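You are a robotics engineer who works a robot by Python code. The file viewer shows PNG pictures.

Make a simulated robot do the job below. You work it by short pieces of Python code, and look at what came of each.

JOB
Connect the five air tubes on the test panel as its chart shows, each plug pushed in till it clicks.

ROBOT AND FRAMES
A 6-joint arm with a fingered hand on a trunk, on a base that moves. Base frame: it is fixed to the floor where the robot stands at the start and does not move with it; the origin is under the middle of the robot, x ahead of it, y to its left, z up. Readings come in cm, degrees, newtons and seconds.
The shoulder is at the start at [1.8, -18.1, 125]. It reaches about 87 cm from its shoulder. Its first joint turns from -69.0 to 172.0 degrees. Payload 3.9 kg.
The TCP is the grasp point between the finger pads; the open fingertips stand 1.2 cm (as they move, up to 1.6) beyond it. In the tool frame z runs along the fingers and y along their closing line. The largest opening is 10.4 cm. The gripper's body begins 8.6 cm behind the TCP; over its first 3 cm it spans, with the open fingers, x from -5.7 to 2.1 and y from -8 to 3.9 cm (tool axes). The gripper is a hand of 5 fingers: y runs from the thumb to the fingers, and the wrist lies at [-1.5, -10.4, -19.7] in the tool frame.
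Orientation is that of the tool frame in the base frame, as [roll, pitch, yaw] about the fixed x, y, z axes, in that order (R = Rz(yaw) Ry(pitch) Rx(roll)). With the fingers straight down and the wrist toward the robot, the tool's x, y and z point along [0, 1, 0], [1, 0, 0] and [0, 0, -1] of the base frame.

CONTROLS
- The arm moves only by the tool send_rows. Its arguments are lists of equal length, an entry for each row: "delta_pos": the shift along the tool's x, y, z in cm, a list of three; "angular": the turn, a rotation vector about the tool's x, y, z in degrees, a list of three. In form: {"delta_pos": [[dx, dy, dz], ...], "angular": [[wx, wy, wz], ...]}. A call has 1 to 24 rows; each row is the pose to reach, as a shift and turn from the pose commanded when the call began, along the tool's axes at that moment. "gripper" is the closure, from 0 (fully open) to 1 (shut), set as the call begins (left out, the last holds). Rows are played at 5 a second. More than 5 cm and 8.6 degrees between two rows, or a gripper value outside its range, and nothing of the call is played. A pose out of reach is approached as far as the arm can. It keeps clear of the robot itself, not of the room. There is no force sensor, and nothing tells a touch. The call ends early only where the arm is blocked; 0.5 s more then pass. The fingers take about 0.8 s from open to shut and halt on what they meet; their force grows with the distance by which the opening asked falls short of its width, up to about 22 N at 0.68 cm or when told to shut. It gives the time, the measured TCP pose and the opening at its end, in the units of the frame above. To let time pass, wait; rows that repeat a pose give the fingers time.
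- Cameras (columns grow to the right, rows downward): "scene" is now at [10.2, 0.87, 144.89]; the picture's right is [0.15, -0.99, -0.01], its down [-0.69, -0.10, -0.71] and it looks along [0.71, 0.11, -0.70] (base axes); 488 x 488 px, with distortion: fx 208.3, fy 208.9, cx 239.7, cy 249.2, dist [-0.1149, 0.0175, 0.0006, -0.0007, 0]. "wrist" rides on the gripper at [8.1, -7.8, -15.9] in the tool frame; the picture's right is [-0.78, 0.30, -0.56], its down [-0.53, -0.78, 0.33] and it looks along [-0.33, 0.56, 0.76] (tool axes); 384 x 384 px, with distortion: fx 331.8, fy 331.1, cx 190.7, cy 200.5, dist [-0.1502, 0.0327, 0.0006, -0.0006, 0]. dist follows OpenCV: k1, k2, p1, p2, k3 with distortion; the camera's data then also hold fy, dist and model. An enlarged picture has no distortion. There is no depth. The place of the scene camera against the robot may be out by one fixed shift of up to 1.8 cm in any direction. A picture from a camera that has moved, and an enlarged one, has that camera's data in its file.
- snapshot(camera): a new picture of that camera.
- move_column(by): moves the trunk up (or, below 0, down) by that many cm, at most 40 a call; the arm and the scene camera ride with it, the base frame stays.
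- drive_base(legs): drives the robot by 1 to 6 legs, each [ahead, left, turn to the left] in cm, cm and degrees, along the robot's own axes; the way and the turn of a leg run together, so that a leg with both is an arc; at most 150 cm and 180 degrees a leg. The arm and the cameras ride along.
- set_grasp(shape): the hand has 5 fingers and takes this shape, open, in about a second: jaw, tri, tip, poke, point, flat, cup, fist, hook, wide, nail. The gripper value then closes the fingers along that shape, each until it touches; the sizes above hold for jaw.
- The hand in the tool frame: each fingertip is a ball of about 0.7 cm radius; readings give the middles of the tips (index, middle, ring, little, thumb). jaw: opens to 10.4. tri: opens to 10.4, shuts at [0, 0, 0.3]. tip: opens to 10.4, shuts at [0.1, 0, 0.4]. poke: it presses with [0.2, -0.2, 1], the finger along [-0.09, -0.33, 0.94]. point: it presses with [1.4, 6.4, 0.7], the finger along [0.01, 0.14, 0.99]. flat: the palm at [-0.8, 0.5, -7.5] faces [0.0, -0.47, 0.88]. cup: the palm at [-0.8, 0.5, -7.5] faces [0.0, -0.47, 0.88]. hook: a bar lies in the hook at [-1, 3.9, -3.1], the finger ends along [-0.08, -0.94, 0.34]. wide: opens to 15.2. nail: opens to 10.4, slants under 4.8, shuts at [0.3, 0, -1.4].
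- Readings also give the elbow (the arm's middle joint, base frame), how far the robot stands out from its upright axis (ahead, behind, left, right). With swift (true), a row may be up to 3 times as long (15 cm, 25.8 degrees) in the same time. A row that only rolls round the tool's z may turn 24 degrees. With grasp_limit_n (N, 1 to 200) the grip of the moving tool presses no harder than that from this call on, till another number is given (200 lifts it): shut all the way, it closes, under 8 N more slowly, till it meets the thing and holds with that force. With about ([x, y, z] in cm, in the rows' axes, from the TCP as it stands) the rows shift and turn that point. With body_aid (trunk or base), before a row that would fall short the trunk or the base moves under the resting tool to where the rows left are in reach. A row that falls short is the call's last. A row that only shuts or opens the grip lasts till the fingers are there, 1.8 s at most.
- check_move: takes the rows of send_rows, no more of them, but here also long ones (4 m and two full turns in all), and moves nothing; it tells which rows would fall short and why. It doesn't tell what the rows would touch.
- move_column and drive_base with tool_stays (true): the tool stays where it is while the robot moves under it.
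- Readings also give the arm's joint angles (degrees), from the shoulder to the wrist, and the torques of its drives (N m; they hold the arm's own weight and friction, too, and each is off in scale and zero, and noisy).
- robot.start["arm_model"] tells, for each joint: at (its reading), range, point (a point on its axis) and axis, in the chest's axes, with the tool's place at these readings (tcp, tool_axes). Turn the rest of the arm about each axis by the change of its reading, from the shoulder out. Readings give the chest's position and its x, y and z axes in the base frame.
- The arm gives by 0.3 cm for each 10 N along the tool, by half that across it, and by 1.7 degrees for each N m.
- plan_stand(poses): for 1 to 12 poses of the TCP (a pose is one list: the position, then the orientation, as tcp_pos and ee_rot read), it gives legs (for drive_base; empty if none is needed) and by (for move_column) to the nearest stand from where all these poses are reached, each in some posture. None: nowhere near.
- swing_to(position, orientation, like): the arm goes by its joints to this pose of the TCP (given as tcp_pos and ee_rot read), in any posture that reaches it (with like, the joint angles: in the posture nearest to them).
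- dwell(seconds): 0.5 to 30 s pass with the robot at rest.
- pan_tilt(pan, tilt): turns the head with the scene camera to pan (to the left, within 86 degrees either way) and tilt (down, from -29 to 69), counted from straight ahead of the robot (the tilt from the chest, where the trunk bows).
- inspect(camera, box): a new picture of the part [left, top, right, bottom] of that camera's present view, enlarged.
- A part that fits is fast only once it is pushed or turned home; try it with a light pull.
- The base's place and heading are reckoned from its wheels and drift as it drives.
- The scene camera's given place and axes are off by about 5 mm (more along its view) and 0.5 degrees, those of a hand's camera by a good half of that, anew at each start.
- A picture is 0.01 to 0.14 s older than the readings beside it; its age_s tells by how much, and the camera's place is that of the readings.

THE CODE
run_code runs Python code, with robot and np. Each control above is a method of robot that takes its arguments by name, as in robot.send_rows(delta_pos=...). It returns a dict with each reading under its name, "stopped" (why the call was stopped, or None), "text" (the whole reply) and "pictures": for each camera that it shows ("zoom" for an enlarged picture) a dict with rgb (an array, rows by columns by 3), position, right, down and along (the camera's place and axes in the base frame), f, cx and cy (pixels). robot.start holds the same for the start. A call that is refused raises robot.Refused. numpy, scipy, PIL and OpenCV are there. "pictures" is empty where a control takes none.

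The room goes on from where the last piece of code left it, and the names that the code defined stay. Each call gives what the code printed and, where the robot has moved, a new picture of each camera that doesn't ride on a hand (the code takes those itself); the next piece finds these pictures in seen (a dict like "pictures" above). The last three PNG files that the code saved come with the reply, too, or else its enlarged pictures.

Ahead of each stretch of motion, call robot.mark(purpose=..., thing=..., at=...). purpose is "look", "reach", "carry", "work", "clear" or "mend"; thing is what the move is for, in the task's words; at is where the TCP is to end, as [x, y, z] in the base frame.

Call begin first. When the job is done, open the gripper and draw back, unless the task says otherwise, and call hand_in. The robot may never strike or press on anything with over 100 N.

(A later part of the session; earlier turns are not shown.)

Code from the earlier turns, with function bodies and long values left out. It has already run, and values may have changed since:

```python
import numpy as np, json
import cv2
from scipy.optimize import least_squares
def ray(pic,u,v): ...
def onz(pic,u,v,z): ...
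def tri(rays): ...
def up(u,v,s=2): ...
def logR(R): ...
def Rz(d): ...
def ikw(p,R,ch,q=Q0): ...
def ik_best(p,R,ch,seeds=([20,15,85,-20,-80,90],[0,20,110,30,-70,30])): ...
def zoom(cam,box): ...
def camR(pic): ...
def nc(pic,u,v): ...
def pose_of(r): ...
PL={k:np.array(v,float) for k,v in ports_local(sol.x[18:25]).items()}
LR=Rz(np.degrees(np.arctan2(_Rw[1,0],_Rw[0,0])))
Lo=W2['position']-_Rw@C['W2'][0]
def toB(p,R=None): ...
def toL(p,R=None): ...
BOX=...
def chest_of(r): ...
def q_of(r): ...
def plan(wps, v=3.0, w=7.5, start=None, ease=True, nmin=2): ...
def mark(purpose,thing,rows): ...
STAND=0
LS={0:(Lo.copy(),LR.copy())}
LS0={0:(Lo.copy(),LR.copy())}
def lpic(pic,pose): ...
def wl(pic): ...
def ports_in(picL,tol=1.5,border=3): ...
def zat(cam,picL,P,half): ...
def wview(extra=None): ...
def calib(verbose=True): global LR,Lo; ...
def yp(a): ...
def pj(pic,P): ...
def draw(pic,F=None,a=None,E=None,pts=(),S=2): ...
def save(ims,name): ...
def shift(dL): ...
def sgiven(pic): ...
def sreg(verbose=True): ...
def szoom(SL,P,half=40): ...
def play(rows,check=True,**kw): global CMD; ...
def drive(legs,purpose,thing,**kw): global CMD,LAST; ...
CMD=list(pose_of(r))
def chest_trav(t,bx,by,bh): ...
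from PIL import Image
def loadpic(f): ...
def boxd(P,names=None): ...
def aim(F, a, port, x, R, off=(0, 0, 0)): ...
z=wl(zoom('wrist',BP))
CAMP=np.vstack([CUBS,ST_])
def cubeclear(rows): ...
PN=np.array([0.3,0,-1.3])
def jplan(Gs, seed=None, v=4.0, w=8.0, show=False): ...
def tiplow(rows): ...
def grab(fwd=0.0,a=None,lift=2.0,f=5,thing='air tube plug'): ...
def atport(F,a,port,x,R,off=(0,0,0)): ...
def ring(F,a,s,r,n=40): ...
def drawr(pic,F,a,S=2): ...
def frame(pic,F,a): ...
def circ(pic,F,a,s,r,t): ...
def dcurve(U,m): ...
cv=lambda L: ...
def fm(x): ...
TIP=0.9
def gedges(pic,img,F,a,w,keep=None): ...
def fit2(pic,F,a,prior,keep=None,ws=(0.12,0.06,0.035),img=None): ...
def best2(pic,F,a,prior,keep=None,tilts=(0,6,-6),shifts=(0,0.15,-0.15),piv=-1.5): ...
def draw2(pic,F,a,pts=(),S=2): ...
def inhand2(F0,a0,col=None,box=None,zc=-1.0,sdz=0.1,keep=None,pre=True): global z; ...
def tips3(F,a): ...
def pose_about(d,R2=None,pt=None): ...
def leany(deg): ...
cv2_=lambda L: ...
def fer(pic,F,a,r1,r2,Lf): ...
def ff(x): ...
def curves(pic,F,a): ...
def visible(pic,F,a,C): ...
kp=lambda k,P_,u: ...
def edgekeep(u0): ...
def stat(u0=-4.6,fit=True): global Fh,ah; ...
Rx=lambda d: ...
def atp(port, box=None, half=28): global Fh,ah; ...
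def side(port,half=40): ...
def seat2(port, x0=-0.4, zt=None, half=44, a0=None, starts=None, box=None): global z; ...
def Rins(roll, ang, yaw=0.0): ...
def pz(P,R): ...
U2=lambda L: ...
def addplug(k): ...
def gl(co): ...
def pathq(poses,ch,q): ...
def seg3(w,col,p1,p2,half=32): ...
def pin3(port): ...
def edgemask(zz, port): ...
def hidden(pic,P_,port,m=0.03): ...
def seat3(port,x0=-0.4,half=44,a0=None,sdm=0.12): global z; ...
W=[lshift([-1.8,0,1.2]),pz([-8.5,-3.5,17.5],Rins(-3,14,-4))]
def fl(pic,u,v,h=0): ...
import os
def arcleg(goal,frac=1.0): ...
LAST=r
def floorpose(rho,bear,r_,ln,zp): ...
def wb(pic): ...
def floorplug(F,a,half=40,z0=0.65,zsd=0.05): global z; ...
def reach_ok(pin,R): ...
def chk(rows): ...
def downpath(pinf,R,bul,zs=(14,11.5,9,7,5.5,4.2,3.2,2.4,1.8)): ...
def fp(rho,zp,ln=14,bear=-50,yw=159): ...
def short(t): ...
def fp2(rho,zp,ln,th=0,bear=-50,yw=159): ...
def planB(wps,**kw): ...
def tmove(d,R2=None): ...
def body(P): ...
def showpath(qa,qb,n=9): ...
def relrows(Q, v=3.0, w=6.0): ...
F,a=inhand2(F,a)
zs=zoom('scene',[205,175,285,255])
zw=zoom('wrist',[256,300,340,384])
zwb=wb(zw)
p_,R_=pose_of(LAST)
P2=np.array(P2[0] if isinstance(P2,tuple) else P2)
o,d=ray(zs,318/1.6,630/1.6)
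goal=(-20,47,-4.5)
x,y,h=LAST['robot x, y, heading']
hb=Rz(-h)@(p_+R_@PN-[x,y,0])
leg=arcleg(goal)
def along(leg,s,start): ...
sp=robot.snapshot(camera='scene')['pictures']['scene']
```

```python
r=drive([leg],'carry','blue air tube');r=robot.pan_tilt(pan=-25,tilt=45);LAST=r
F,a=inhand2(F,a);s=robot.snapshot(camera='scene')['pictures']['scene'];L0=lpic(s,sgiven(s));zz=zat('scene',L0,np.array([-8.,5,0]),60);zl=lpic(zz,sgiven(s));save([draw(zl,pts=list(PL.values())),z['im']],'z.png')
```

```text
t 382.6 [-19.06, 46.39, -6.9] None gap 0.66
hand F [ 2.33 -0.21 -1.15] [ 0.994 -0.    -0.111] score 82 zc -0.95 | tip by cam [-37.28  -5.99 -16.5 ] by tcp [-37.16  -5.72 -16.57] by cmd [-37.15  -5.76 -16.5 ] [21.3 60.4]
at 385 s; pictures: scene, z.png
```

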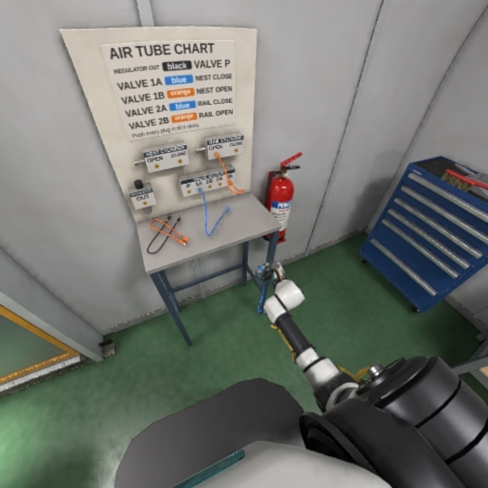

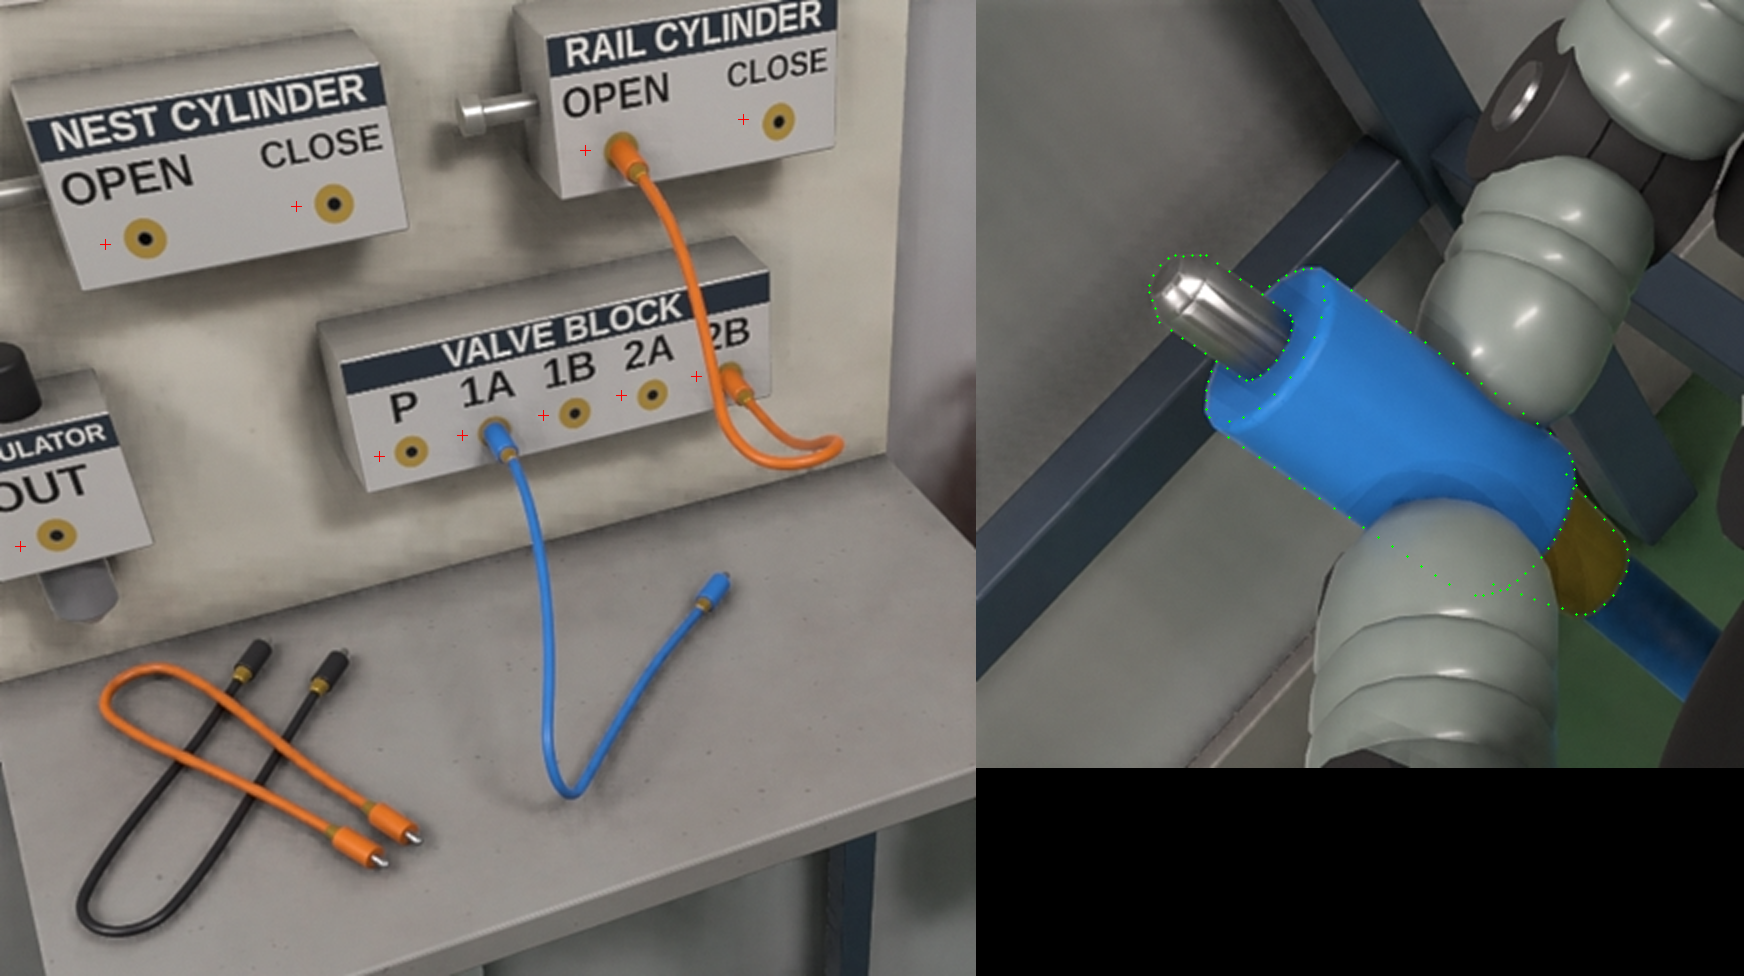

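```python
def rereg(tol=2.4):
    global Lo,LR
    s=robot.snapshot(camera='scene')['pictures']['scene'];L0=lpic(s,sgiven(s));ob_=[]
    for cen in ([0,22,7],[0,-3,7]):
        zz=zat('scene',L0,np.array(cen,float),40)
        for k,v in ports_in(lpic(zz,sgiven(s)),tol=tol).items():
            if 'plug'+k not in BOX: ob_.append((k,nc(zz,*v['c'])))
    Lo0,LR0=Lo.copy(),LR.copy();bias=np.array([-0.07,0.11,0.17]);rb=np.radians([0.09,0.01,0.09])
    def f(x):
        global Lo,LR
        Lo=Lo0+x[:3];LR=Rz(x[3])@LR0;p0,R0=sgiven(s);R=R0@cv2.Rodrigues(rb+x[4:7])[0];r=list(x[:3]/[3,3,0.1])+[x[3]/2]+list(x[4:7]/0.002)
        for k,m in ob_: c_=R.T@(PL[k]-p0-bias);r+=list((c_[:2]/c_[2]-m)/0.0003)
        return r
    s_=least_squares(f,np.zeros(7),x_scale=[1,1,1,1,.01,.01,.01]);f(s_.x);LS0[STAND]=(Lo.copy(),LR.copy());LS[STAND]=LS0[STAND]
    print('rereg',sorted(set(k for k,_ in ob_)),s_.x[:4].round(2),'sd',np.sqrt(np.diag(np.linalg.inv(s_.jac.T@s_.jac)))[:4].round(2),'rms %.2f'%np.sqrt(np.mean(s_.fun**2)),'Lo',Lo,np.degrees(logR(LR)))
Lo=Lo+LR@np.array([0,-1.9,0]);rereg();SL=sreg()
sz=szoom(SL,[-10,-8,3],26);save([draw(sz,pts=[PL['2A'],PL['RC']])],'z.png');print(toL(CMD[0]+CMD[1]@PN),toL(np.r_[LAST['robot x, y, heading'][:2],0]))
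```

```text
rereg ['1B', '2A', 'NC', 'NO', 'P', 'RC', 'REG'] [-0.24  0.09  0.01 -1.79] sd [0.1  0.16 0.08 0.16] rms 0.27 Lo [67.162  7.172 97.405] [ 0.084 -0.103 -6.036]
scene reg ['1B', '2A', 'NC', 'NO', 'P', 'RC', 'REG'] [-0.09  0.05  0.16] [ 0.07 -0.03  0.09] rms 0.44
[-38.26   -5.984 -18.872] [-90.044  29.782 -97.297]
at 385 s; pictures: z.png
```

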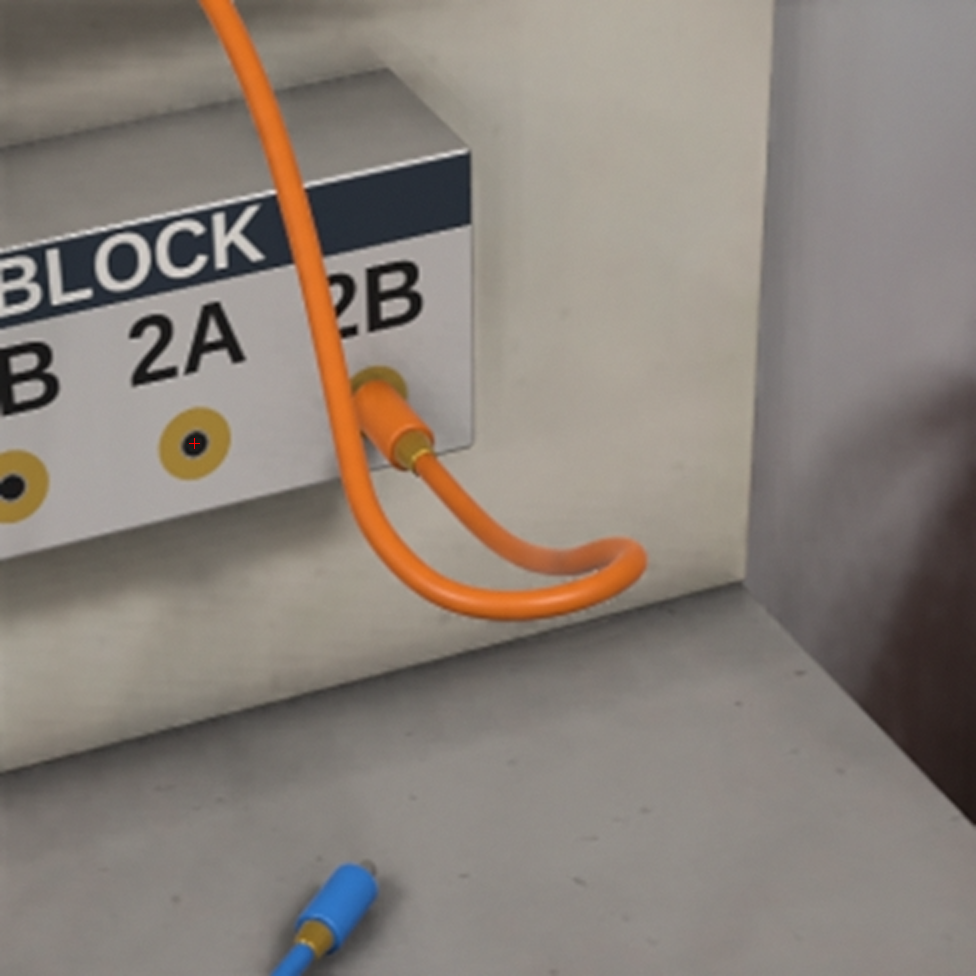

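```python
fs=sorted([f for f in os.listdir('pics') if f.endswith('scene.png')],key=lambda f:int(f.split('_')[0]))
cand=[(f,loadpic(f)) for f in fs[-40:]];cand=[(f,p) for f,p in cand if p['position'][1]<-40 and p['position'][2]>140];f,ps=cand[0];print(f,ps['position'])
Lm=(np.array([67.35,8.0,97.4]),Rz(-5.2));psl=lpic(ps,(Lm[1].T@(ps['position']-Lm[0]),Lm[1].T@camR(ps)))
print(pj(psl,np.array([PL['RO']+[-1.2,0,0],PL['2B']+[-1.2,0,0]]))*2)
Image.fromarray(cv2.resize(ps['rgb'][110:210,360:470],None,fx=8,fy=8,interpolation=cv2.INTER_CUBIC)).save('a.png')
szz=szoom(SL,[-8,-8,6],32);save([draw(szz)],'z.png')
```

```text
1016_scene.png [ -1.03 -47.95 142.16]
[[896.258 262.804]
 [847.131 355.203]]
at 385 s; pictures: a.png, z.png
```

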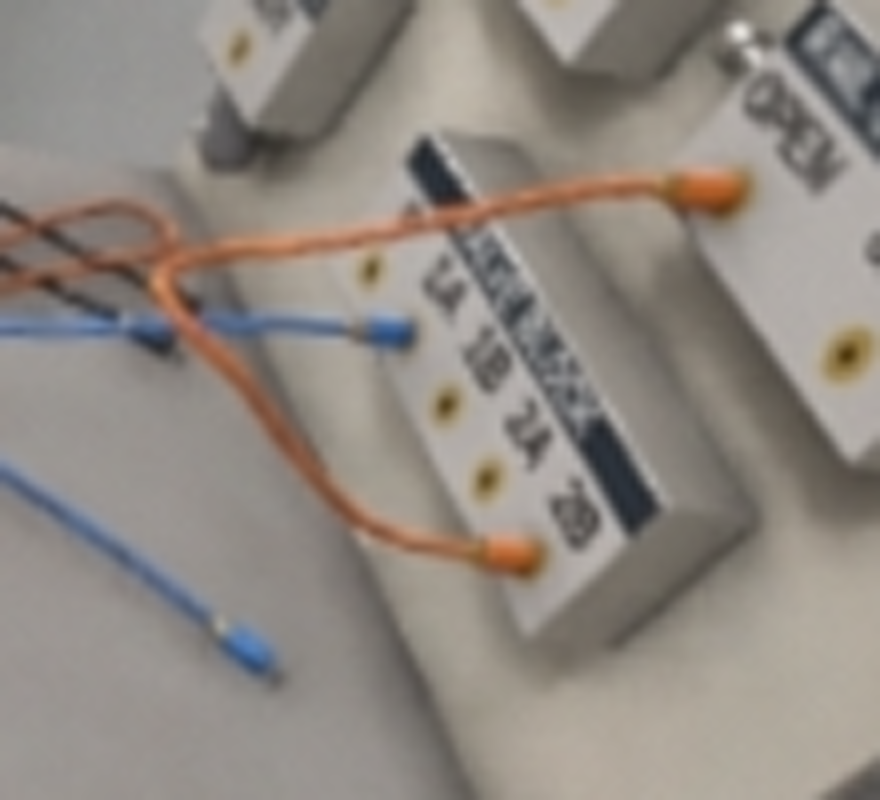

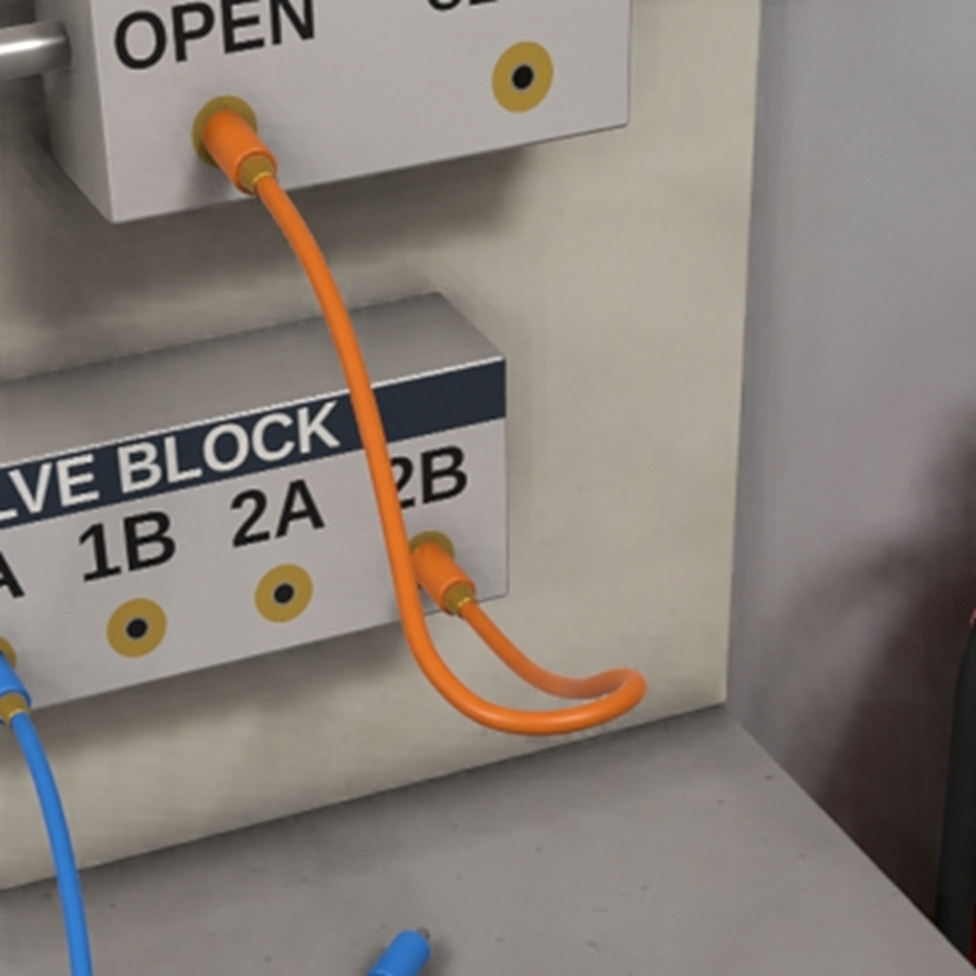

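```python
from scipy.interpolate import make_interp_spline
def dense(pts,n=200):
    pts=np.array(pts,float);t=np.r_[0,np.cumsum(np.linalg.norm(np.diff(pts,axis=0),axis=1))];return make_interp_spline(t,pts,k=2)(np.linspace(0,t[-1],n))
A_=dense([up(*p) for p in[(262,183),(315,275),(360,385),(395,520),(425,650),(480,708),(555,722),(615,703),(637,685),(615,681),(565,688),(515,658),(468,608)]])
off=pj(psl,np.array([PL['RO']+[-1.2,0,0],PL['2B']+[-1.2,0,0]])).mean(0)-(np.array([[708,192],[508,555]]).mean(0)+.5)/8+.5-[360,110]
B_=dense([(np.array(p)+.5)/8-.5+[360,110]+off for p in[(660,187),(560,195),(450,220),(330,243),(230,252),(175,262),(160,280),(180,315),(235,375),(300,465),(360,525),(420,545),(475,550)]])
# monotone pairing of the two curves by least ray distance
ra=[ray(szz,*c) for c in A_[::4]];rb_=[ray(psl,*c) for c in B_[::2]];Cst=np.array([[tri([x,y])[1][0] for y in rb_] for x in ra]);D=np.full(Cst.shape,1e9);D[0,0]=0;BK={}
for i in range(1,len(ra)):
    for j in range(len(rb_)):
        k=min(range(max(0,j-8),j+1),key=lambda k:D[i-1,k]+0.01*(j-k-2)**2);D[i,j]=D[i-1,k]+Cst[i,j]+0.01*(j-k-2)**2;BK[i,j]=k
j=len(rb_)-1;OR=[]
for i in range(len(ra)-1,0,-1): OR.append(tri([ra[i],rb_[j]])[0]);j=BK[i,j]
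OR=np.array(OR[::-1]);print(OR[::3].round(1),np.linalg.norm(np.diff(OR[::2],axis=0),axis=1).sum())
```

```text
[[ -3.7  -3.9  13.6]
 [ -5.8  -3.8  13.1]
 [ -7.4  -3.8  12.4]
 [ -8.9  -3.8  11.7]
 [-10.3  -3.6  10.9]
 [-11.7  -3.4  10. ]
 [-13.1  -3.1   9.2]
 [-14.5  -2.7   8.4]
 [-16.1  -2.4   7.8]
 [-18.   -2.3   7.4]
 [-19.5  -2.9   7. ]
 [-20.4  -4.    7. ]
 [-20.   -5.7   6.7]
 [-16.5  -8.1   5. ]
 [-10.6  -9.3   1.3]
 [ -7.   -9.5   0.2]
 [ -3.5  -9.6   0. ]] 39.805360884953316
at 385 s; pictures: none, as the robot has not moved
```

```python
def chestL(xl,ul,hl=0.,t=35.5):
    b=toB(np.array([xl,ul,-97.3]));return chest_trav(t,b[0],b[1],np.degrees(logR(LR)[2])+hl)
PA=F+a*(0.46-F[0])/a[0]
def pa(P,R): return np.array(P,float)-R@PA,R
seq=[pa([-15,1.5,3],Rins(-15,50,0)),pa([-10,1,2],Rins(-28,32,0)),pa([-6.5,-3.5,0],Rins(-33,18,0)),pa([-3.5,-4.8,-0.8],Rins(-33,12,0)),pa([-1.8,-4.8,0],Rins(-33,12,0))]
rc=[pa([-14,-10,16],Rins(0,20,0)),pa([-7,-13,14],Rins(0,12,0)),pa([-1.8,-13,14],Rins(0,12,0))]
for xl,ul in((-70,30),(-66,30),(-62,30),(-66,25),(-66,35),(-62,24)):
    c_=chestL(xl,ul);q,er=ik_best(*toB(*seq[0]),c_,seeds=[[20,15,90,-20,-50,100]]);print(xl,ul,q.round(0),pathq(seq,c_,q));q,er=ik_best(*toB(*rc[0]),c_,seeds=[[50,5,70,-20,-90,80]]);print('     RC',q.round(0),pathq(rc,c_,q))
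for rl in (-26,-28,-30,-32,-34,-36,-38): print(rl,[round(boxd(PL['2A']+[x,0,dz]+(CAMP-PA)@Rins(rl,12,0).T)[0],2) for x,dz in((-3.3,-1.1),(-2.4,-0.9),(-2.4,0.3),(-1.7,0))])
```

```text
-70 30 [ 15. -11. 100. -63. -63. 101.] [[29, -11, 77, -74, -73, 97], [42, -5, 53, -75, -79, 99], [55, -3, 29, -74, -81, 106], [62, -3, 16, -74, -79, 111]]
     RC [  52.   11.   89.  -29. -113.   71.] [[65, 11, 58, -30, -102, 74], [78, 9, 30, -32, -89, 81]]
-66 30 [  9. -14. 108. -63. -63.  98.] [[22, -12, 87, -75, -73, 93], [34, -6, 66, -75, -81, 94], [44, -4, 49, -73, -83, 97], [48, -4, 43, -73, -83, 99]]
     RC [  47.   13.  100.  -28. -115.   69.] ['fail']
-62 30 [  2. -16. 116. -63. -61.  95.] [[16, -14, 96, -76, -72, 90], [27, -7, 77, -75, -82, 89], [36, -4, 63, -73, -85, 91], [39, -4, 59, -73, -85, 92]]
     RC [  43.   16.  109.  -27. -115.   68.] ['fail']
-66 25 [  8. -23. 106. -74. -58. 100.] ['fail']
     RC [  48.    4.  100.  -38. -115.   67.] ['fail']
-66 35 [  9.  -3. 110. -53. -66.  99.] [[23, -5, 88, -67, -73, 92], [34, 0, 67, -69, -79, 93], [44, 1, 49, -69, -80, 96], [48, 1, 43, -70, -79, 98]]
     RC [  46.   22.   98.  -18. -115.   72.] ['fail']
-62 24 [  1. -23. 113. -78. -53.  98.] ['fail']
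     RC [  44.    3.  110.  -42. -115.   62.] ['fail']
-26 [-0.85, -1.05, -1.99, -1.95]
-28 [-0.32, -0.52, -1.72, -1.42]
-30 [0.23, 0.03, -1.17, -0.87]
-32 [0.8, 0.6, -0.6, -0.3]
-34 [0.66, 0.86, -0.01, 0.29]
-36 [0.1, 0.3, 0.58, 0.38]
-38 [-0.47, -0.27, 0.93, 0.38]
at 385 s; pictures: none, as the robot has not moved
```

```python
b=toB(np.array([-67.5,33,-97.3]));goal=(b[0],b[1],float(np.degrees(logR(LR)[2])));x,y,h=LAST['robot x, y, heading']
pB,RB=toB(*pa([-16,1.5,3.5],Rins(-12,52,0)));Rr=Rz(h-goal[2]);pNow=Rr@(pB-[goal[0],goal[1],0])+[x,y,0];rows=planB([(pNow,Rr@RB)],v=4,w=7);mark('carry','blue air tube plug to valve 2A',rows);r=play(rows)
r=drive([arcleg(goal)],'carry','blue air tube plug to valve 2A');rereg();print(toL(CMD[0]+CMD[1]@PA))
F,a=inhand2(F,a);pic=wview();SL=sreg();sz=szoom(SL,[-20,0,-10],60);save([draw(wl(pic),pts=list(PL.values())),z['im']],'w.png');save([draw(sz)],'s.png')
```

```text
rows 7 clear (14.5, 'pip', 'table') margin 18 err 0.01 maxdq 9 q2max 15 q [ 10.  -5. 110. -53. -66. 100.] OK
t 387.3 pinch [-39.39  -2.82   2.42] err [ 0.03 -0.11 -1.27] [0.7 0.1 1.8] gap 0.65 q [  9.  -5. 110. -51. -64. 100.] stopped None
t 389.2 [4.15, 47.08, -6.3] None gap 0.66
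rereg ['1B', '2A', 'NC', 'NO', 'P', 'RC', 'REG'] [-0.01 -0.43 -0.05  0.02] sd [0.1  0.11 0.06 0.14] rms 0.47 Lo [67.152  6.741 97.356] [ 0.084 -0.103 -6.019]
[-15.293   1.746   2.164]
hand F [ 2.24  0.03 -0.88] [ 0.994  0.105 -0.04 ] score 95 zc -0.82 | tip by cam [-13.93   1.63   4.33] by tcp [-13.62   1.87   4.27] by cmd [-13.62   1.87   4.27] [ 7. 54.]
ports seen ['1B', '2A', 'RC']
scene reg ['1B', '2A', 'NC', 'NO', 'P', 'RC', 'REG'] [-0.18 -0.01  0.21] [0.03 0.01 0.02] rms 0.55
at 392 s; pictures: scene, w.png, s.png
```

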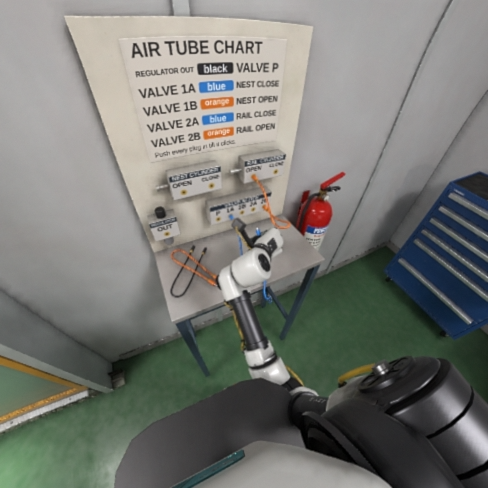

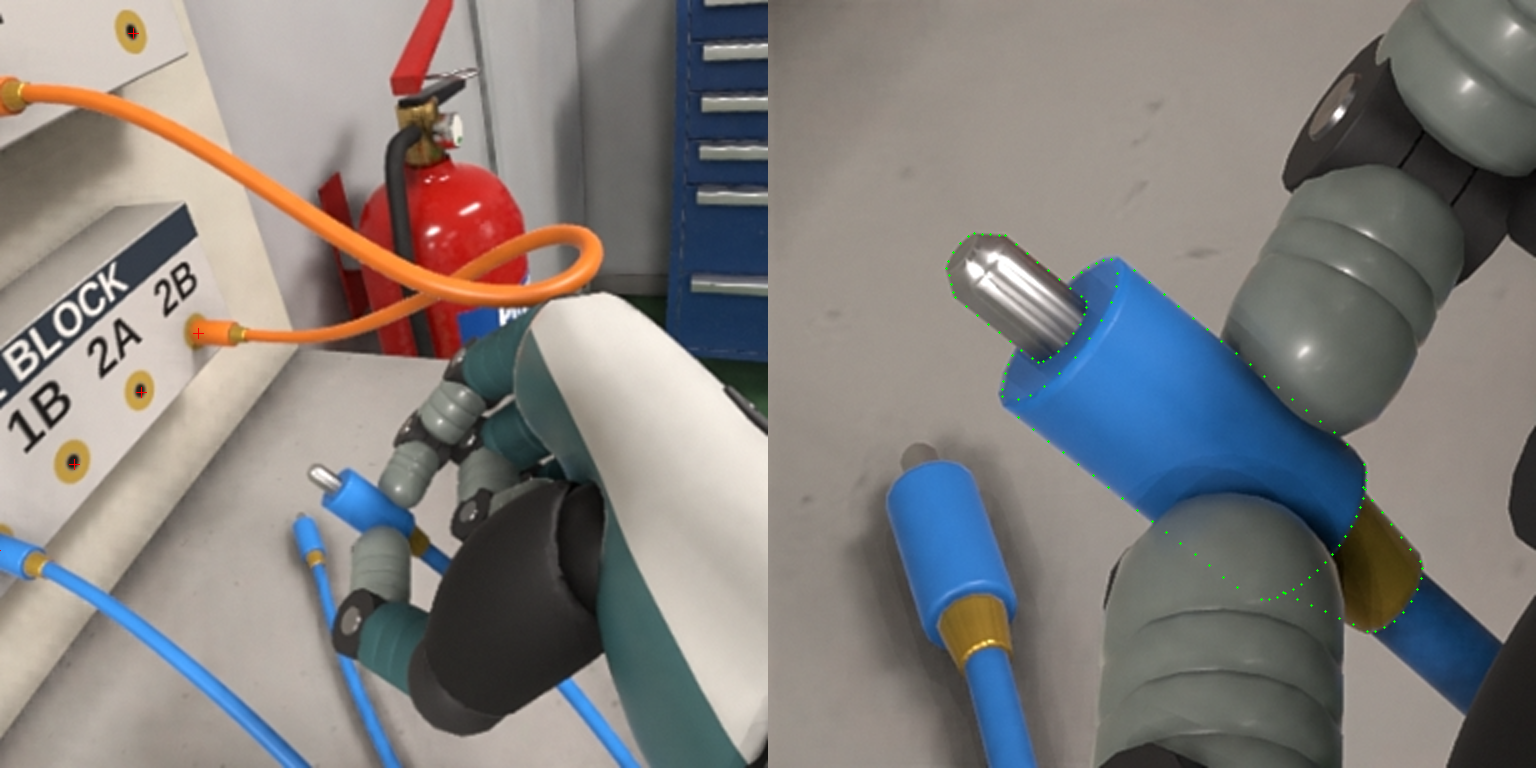

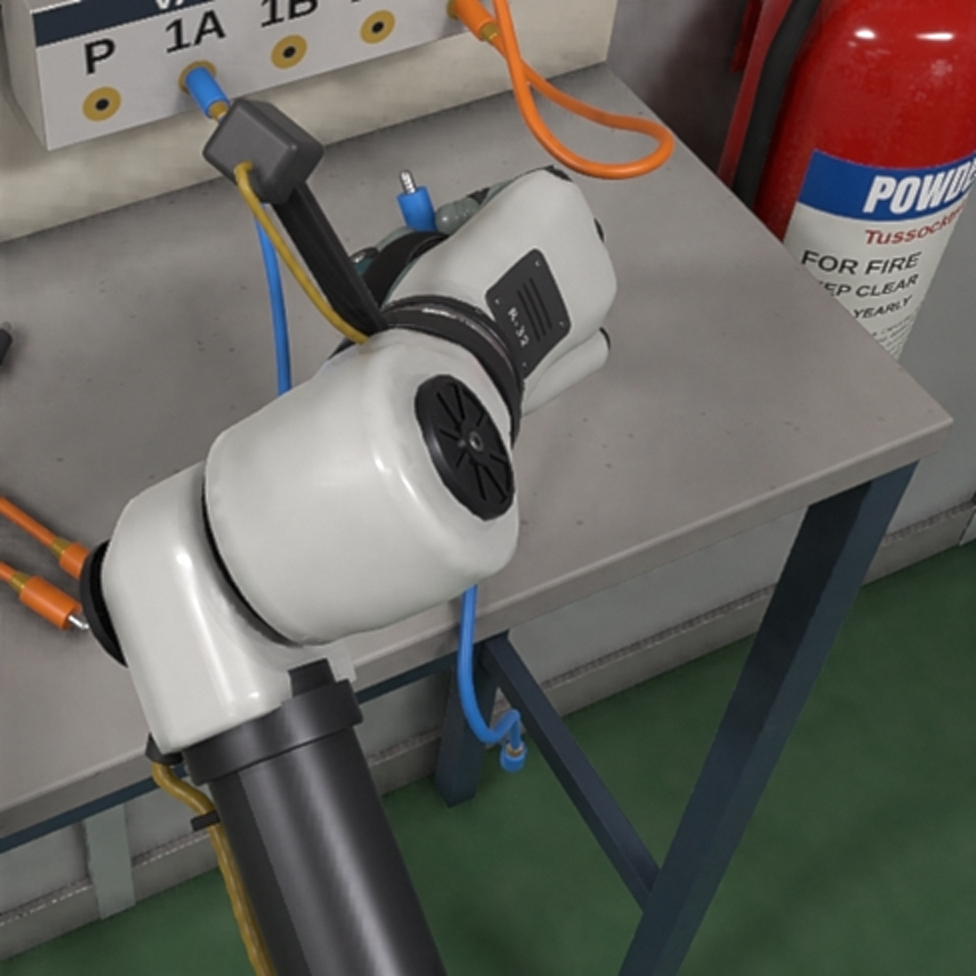

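```python
calib();PA=F+a*(0.46-F[0])/a[0]
W=[pa([-10.5,0.6,1.8],Rins(-27,34,0)),pa([-6.8,-4.0,-0.5],Rins(-35,19,-2))];rows=plan(W,v=2.5,w=6);print(cubeclear(rows));r=play(rows+[rows[-1]])
pic=wview();calib();F,a=inhand2(F,a);save([draw(wl(pic),pts=list(PL.values())),z['im']],'w.png');T0q=np.array(LAST['joint torques']);print([LAST['fingertips'][i] for i in(0,4)])
```

```text
views 17 rms 0.39 dt [-0.093 -0.372 -0.252] [0.042 0.03  0.038] dr [-0.409 -0.059 -0.064] s 0.0024 
 Lo [67.302  6.687 97.42 ] [0.098 0.081 0.093] [ 0.138 -0.107 -5.963] last e [-0.  0. -0.] [ 0.022 -0.072 -0.   ]
(3.499797489117133, 'nest')
rows 9 clear (3.0, 'cam', 'nest') margin 17 err 0.00 maxdq 8 q2max -0 q [ 33.  -0.  66. -71. -76.  93.] OK
t 392.0 pinch [-15.98   1.48   2.27] err [-8.17  5.96  2.41] [ 20.6 -33.3  12.7] gap 0.67 q [  9.  -5. 110. -51. -64. 100.] stopped None
clock: 392.0
tcp_pos: [52.38, 9.55, 98.65]
ee_rot: [162.1, -50.6, 9.6]
finger_gap: 0.67
shape: nail
fingertips: [[0.39, 0.96, -1.42], [-0.93, -0.21, -5.95], [-2.46, -0.41, -6.46], [-3.66, -0.58, -7.09], [0.28, -1.21, -1.51]]
joint angles: [8.6, -4.6, 0.0, 109.8, -51.0, -64.2, 99.5]
joint torques: [8
Traceback (most recent call last):
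  File "code279", line 2, in <module>
    W=[pa([-10.5,0.6,1.8],Rins(-27,34,0)),pa([-6.8,-4.0,-0.5],Rins(-35,19,-2))];rows=plan(W,v=2.5,w=6);print(cubeclear(rows));r=play(rows+[rows[-1]])
                                                                                                                                ~~~~^^^^^^^^^^^^^^^^^
  File "code49", line 19, in play
    if np.linalg.norm(p-CMD[0])>1.5 or np.linalg.norm(logR(R@CMD[1].T))>0.06: CMD=[p,R];print(r['text'][:300]);raise RuntimeError('fell short')
                                                                                                               ^^^^^^^^^^^^^^^^^^^^^^^^^^^^^^^^
RuntimeError: fell short
at 392 s; pictures: scene
```

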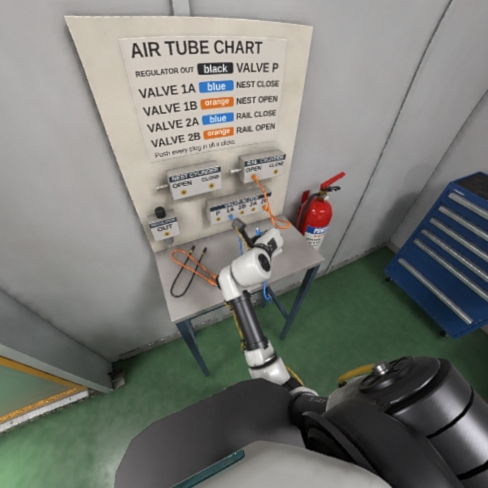

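```python
print(LAST['text'][300:]);print(chk(rows))
```

```text
.91, -0.61, -1.05, 6.93, -1.33, 0.71, -0.16]
elbow: [11.44, 31.16, 92.62]
out of reach, approached as far as the arm can: row 1 (row 1: the arm would meet the robot's body; short by 0.7 cm and 4.0 degrees)
joints allow a turn about the tool's z of: [70.0, -230.0]
trunk travel left (down, up): [-35.5, 10.2]
robot x, y, heading: [4.15, 47.08, -6.3]
stands out: [52.2, 31.4, 28.4, 37.2]
chest position: [2.06, 47.39, 125.11]
chest axes: [[0.9938, -0.107, -0.0296], [0.1071, 0.9942, 0.002], [0.0292, -0.0051, 0.9996]]
head pan, tilt: [-25.1, 45.0]
would fall short: row 1, 2, 3, 4 (row 1: the arm would meet the robot's body; short by 0.9 cm and 4.0 degrees; another posture of the arm reaches the last pose; with body_aid the robot looks for a place from which the rows are in reach)
at 392 s; pictures: scene
```

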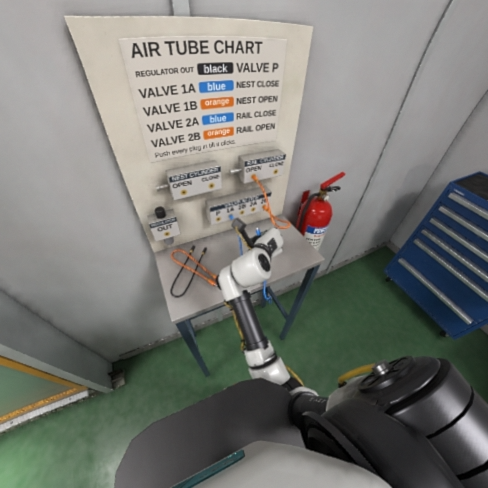

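```python
Gt=pa([-6.8,-4.0,-0.5],Rins(-35,19,-2));ch=chest_of(LAST);qa=q_of(LAST);qb,er=ikw(*toB(*Gt),ch,[33,0,66,-71,-76,93])
qm,er=ikw(*toB(*pa([-10.0,0.3,2.0],Rins(-24,30,0))),ch,(qa+qb)/2);print(qm.round(0))
rows=jplan([qm,Gt],v=2.5,w=6,show=True);t=chk(rows);print(t,cubeclear(rows))
if t.startswith('every'):
    r=play(rows+[rows[-1]]);pic=wview();calib();F,a=inhand2(F,a);save([draw(wl(pic),pts=list(PL.values())),z['im']],'w.png');T0q=np.array(LAST['joint torques']);print([LAST['fingertips'][i] for i in(0,4)])
```

```text
[ 26.  -5.  86. -63. -76.  90.]
[-15.6   1.4   2.2] [ 10.  -4. 108. -51. -65.  99.] (np.float64(13.5), 'little', 'table')
[-13.7   0.9   2.3] [ 16.  -4. 101. -55. -71.  95.] (np.float64(13.0), 'pip', 'plug1A')
[-11.5   0.4   2.5] [ 24.  -5.  91. -61. -76.  91.] (np.float64(10.7), 'thumb', 'plug1A')
[-8.4 -0.6  1.9] [ 31.  -4.  77. -67. -76.  90.] (np.float64(5.5), 'cam', 'nest')
[-7.2 -3.4  0.3] [ 34.  -1.  66. -71. -76.  93.] (np.float64(3.0), 'cam', 'nest')
would fall short: row 1, 2 (row 1: the arm would meet the robot's body; short by 0.3 cm and 1.0 degrees; another posture of the arm reaches the last pose; with body_aid the robot looks for a place from which the rows are in reach) (3.499797489117128, 'nest')
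at 392 s; pictures: scene
```

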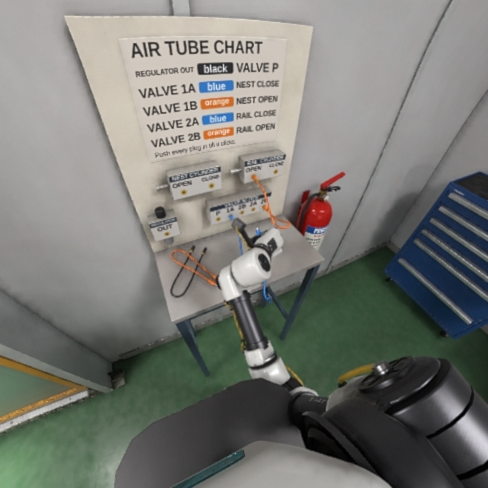

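```python
G1=pa([-14.0,1.2,2.2],Rins(-9,42,-3));G2=pa([-10.0,0.0,1.8],Rins(-21,29,-2))
rows=jplan([G1,G2,Gt],v=2.5,w=6,show=True);t=chk(rows);print(t,cubeclear(rows))
if t.startswith('every'):
    r=play(rows+[rows[-1]]);pic=wview();calib();F,a=inhand2(F,a);save([draw(wl(pic),pts=list(PL.values())),z['im']],'w.png');T0q=np.array(LAST['joint torques']);print([LAST['fingertips'][i] for i in(0,4)])
```

```text
[-15.8   1.4   2.2] [ 10.  -3. 109. -49. -67.  99.] (np.float64(13.5), 'little', 'table')
[-14.6   1.1   2.4] [ 16.  -3. 107. -45. -76.  90.] (np.float64(13.7), 'pip', 'plug1A')
[-11.8   0.4   2.8] [ 23.  -3.  96. -52. -78.  87.] (np.float64(11.3), 'knuckle', 'plugRO')
[-9.9 -0.2  2. ] [ 28.  -4.  85. -60. -78.  87.] (np.float64(7.9), 'cam', 'nest')
[-7.9 -2.3  0.9] [ 33.  -2.  71. -68. -77.  90.] (np.float64(3.8), 'cam', 'nest')
[-7.1 -3.9 -0.1] [ 34.  -0.  64. -71. -76.  93.] (np.float64(3.0), 'cam', 'nest')
every row is in reach (3.499797489117128, 'nest')
rows 12 clear (3.0, 'cam', 'nest') margin 19 err 0.01 maxdq 7 q2max -0 q [ 34.  -0.  64. -71. -76.  93.] OK
t 394.7 pinch [-7.06 -3.8   0.  ] err [0.04 0.1  0.07] [ 0.   0.2 -0. ] gap 0.67 q [ 34.  -1.  65. -72. -76.  93.] stopped None
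ports seen ['1B', '2A']
views 18 rms 0.41 dt [-0.089 -0.373 -0.244] [0.041 0.03  0.038] dr [-0.428 -0.068 -0.054] s 0.0017 
 Lo [67.304  6.758 97.327] [0.063 0.063 0.065] [ 0.143 -0.099 -6.182] last e [ 0.021 -0.045  0.024] [-0.021 -0.029  0.062]
hand F [ 2.23 -0.03 -0.91] [ 0.997  0.067 -0.037] score 86 zc -0.84 | tip by cam [-4.38 -3.43  0.42] by tcp [-4.26 -3.5   0.52] by cmd [-4.3  -3.6   0.46] [11.  18.3]
[[0.39, 0.96, -1.42], [0.28, -1.21, -1.51]]
at 397 s; pictures: scene, w.png
```

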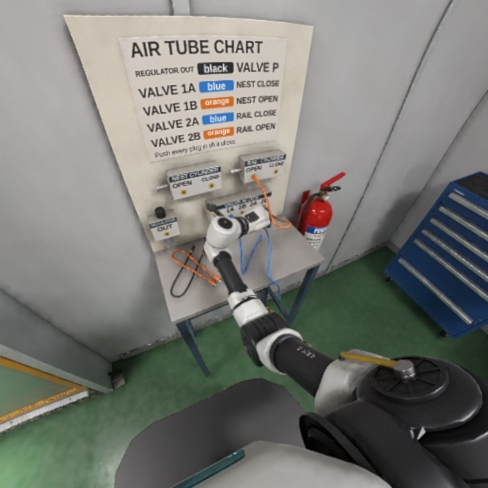

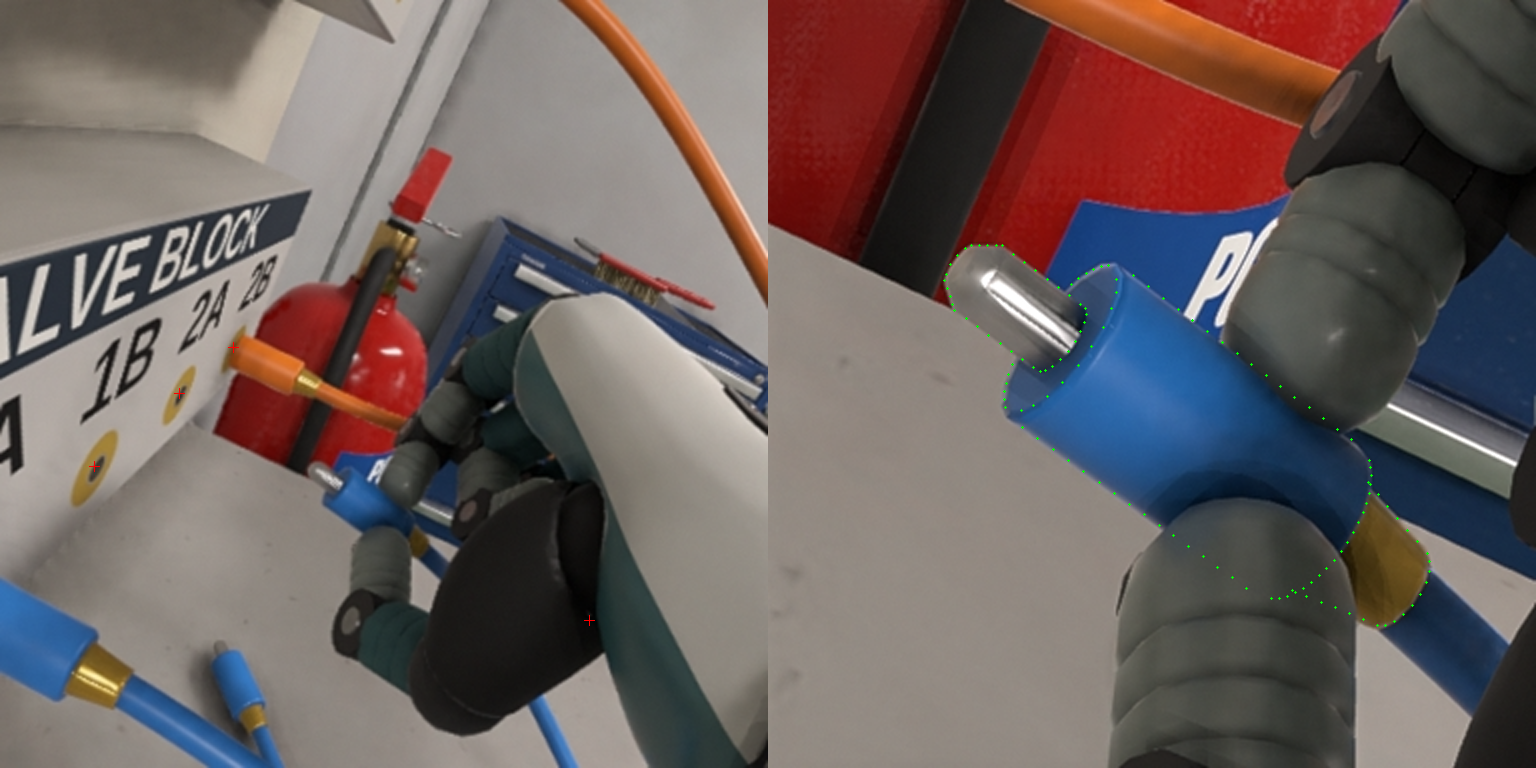

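```python
R5=Rins(-35,11,-4);aL=R5@a;print(yp(aL));G=aim(F,a,'2A',-2.5,R5,off=(0,-0.2,-0.3));rows=plan([G],v=1.2,w=3);print(cubeclear(rows),chk(rows));r=play(rows+[rows[-1]],check=False)
F,a=inhand2(F,a);im1=z['im'];w=wl(robot.snapshot(camera='wrist')['pictures']['wrist']);zz=wl(zat('wrist',w,PL['2A']+[-1,0,0],32));t=np.linspace(0,2*np.pi,13)[:-1]
save([im1,draw(zz,pts=[PL['2A']+[0,0.96*np.cos(x),0.96*np.sin(x)] for x in t]+[PL['2A']])],'w.png');print(zz['position']);T0q=np.array(LAST['joint torques'])
```

```text
[ 7.64  10.665]
(0.6804138967389212, 'valve') every row is in reach
t 398.0 pinch [-5.29 -5.24 -0.32] err [0.01 0.14 0.04] [-0.1  0.4  0.2] gap 0.67 q [ 42.   0.  52. -71. -80.  91.] stopped None
hand F [ 2.23 -0.04 -0.93] [ 0.996  0.074 -0.043] score 85 zc -0.85 | tip by cam [-2.41 -5.05 -0.19] by tcp [-2.45 -4.97 -0.27] by cmd [-2.47 -5.13 -0.28] [ 7.7 10.8]
[-0.563 10.517  8.241]
at 399 s; pictures: scene, w.png
```

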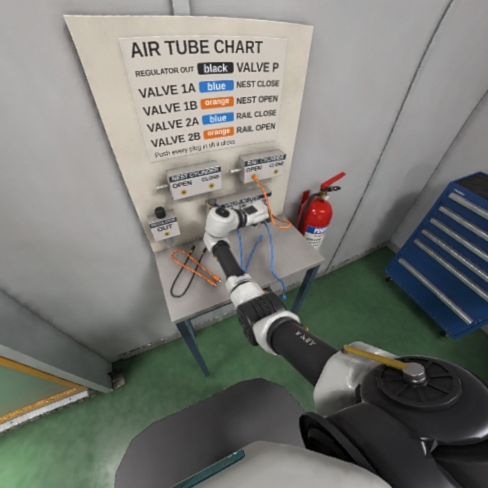

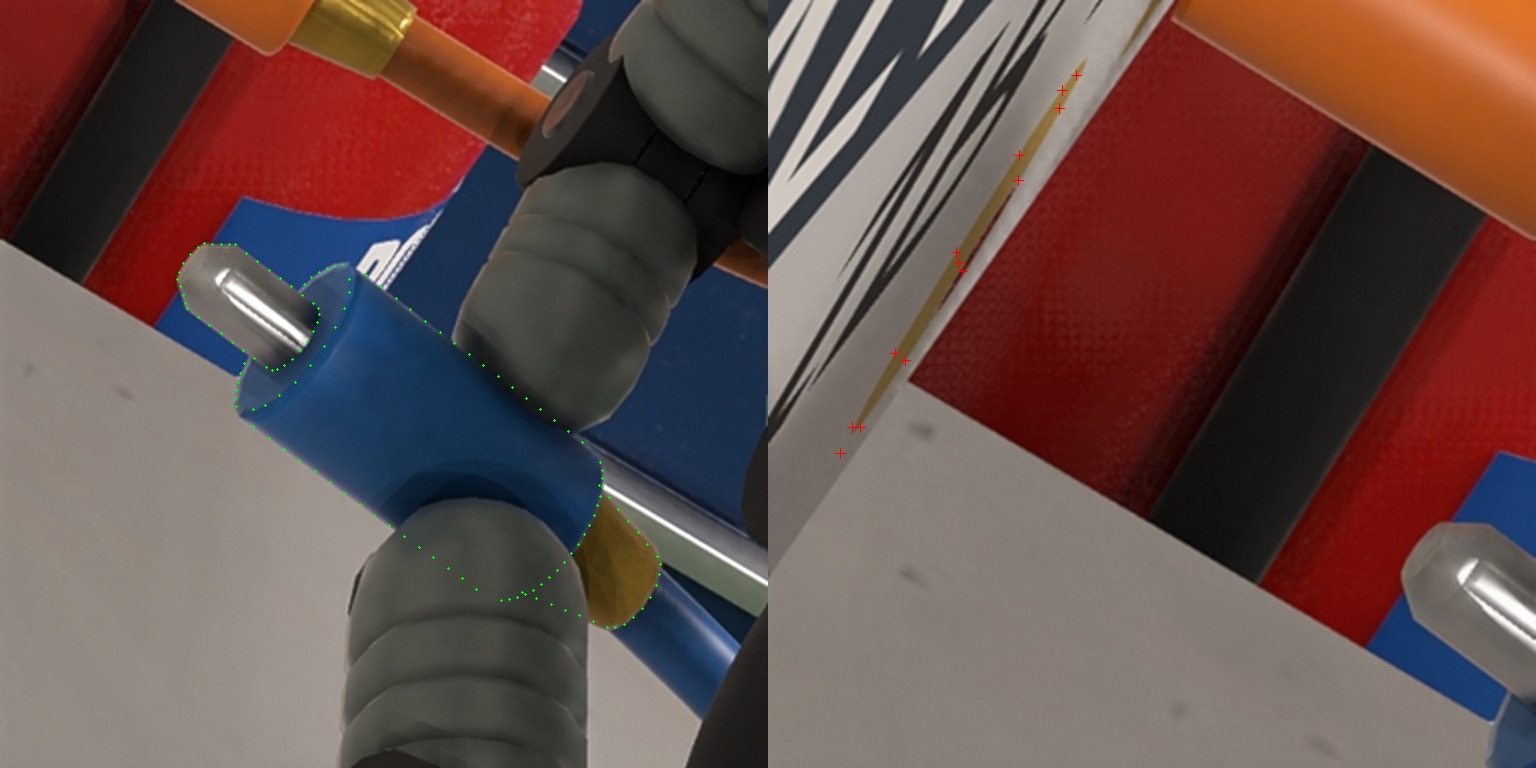

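```python
PA=F+a*(0.46-F[0])/a[0];t_=F+TIP*a;pc,Rc=toL(*CMD);bias=np.array([-2.42,-5.0,-0.27])-(pc+Rc@t_)
def tipat(P,R): return np.array(P,float)-bias*[1,0.6,1]-R@t_,R
R5=Rins(-35.3,10,-4);aL=R5@a;Pp=PL['2A'];rows=plan([tipat(Pp-0.5*aL+[0,0,0.02],R5),tipat(Pp+0.22*aL+[0,0,0.02],R5)],v=0.8,w=2);print(cubeclear(rows),yp(aL));mark('work','blue air tube plug into valve 2A',rows)
r=play(rows+[rows[-1]],check=False);zz=pin3('2A');arm=R5@(t_-PA);print(arm.round(2),np.linalg.norm(arm))
```

```text
(0.4615068890859097, 'valve') [ 6.998 10.311]
t 400.7 pinch [-2.57 -5.07  0.11] err [0.1  0.02 0.09] [0.1 0.1 0.2] gap 0.65 q [ 49.  -0.  40. -73. -79.  96.] stopped None
pinch-port cam [-2.47 -0.37 -0.33] tcp [-2.35 -0.35 -0.34] cmd [-2.45 -0.37 -0.43] force [ 1.8 -0.1  0.5] gap 0.65
[2.62 0.32 0.48] 2.6783871786455573
at 401 s; pictures: scene, 1391_zoom.png
```

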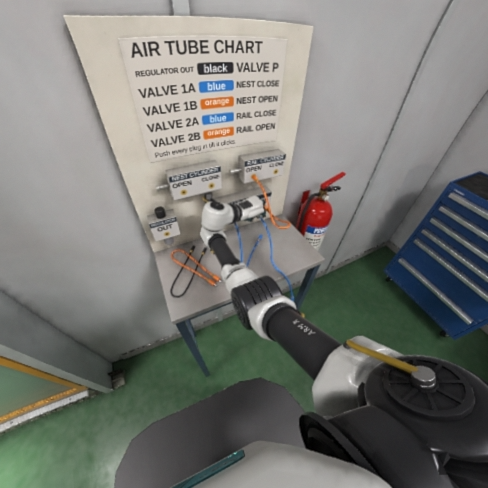

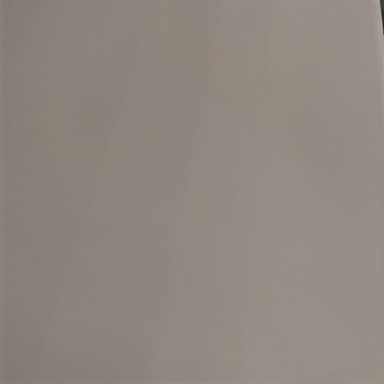

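```python
rows=[shift(d) for d in([-0.02,0.18,0.2],[0.0,0.38,0.43],[0.05,0.4,0.45])];r=play(rows,check=False);zz=pin3('2A')
rows=[shift(d) for d in([0.05,0,0],[0.25,0.03,0.0],[0.45,0.06,0.0],[0.45,0.06,0.0])];print(cubeclear(rows));r=play(rows,check=False,gripper=1.0,grasp_limit_n=15);zz=pin3('2A');w=wl(robot.snapshot(camera='wrist')['pictures']['wrist']);save([draw(w)],'w.png')
```

```text
t 402.4 pinch [-2.53 -4.69  0.42] err [ 0.09 -0.   -0.05] [0.1 0.1 0.2] gap 0.55 q [ 49.  -0.  41. -73. -79.  95.] stopped None
pinch-port cam [-2.3   0.03  0.17] tcp [-2.31  0.03 -0.03] cmd [-2.4   0.03  0.02] force [-0.6  2.3  0.9] gap 0.55
(0.6077526275269163, 'panel')
t 403.3 pinch [-2.34 -4.65  0.37] err [-0.17 -0.02 -0.1 ] [ 0.2  0.1 -0.1] gap 0.47 q [ 50.  -0.  38. -73. -79.  96.] stopped None
pinch-port cam [-2.26 -0.07  0.1 ] tcp [-2.12  0.06 -0.08] cmd [-1.95  0.09  0.02] force [5.3 2.6 0.4] gap 0.47
at 403 s; pictures: scene, w.png
```

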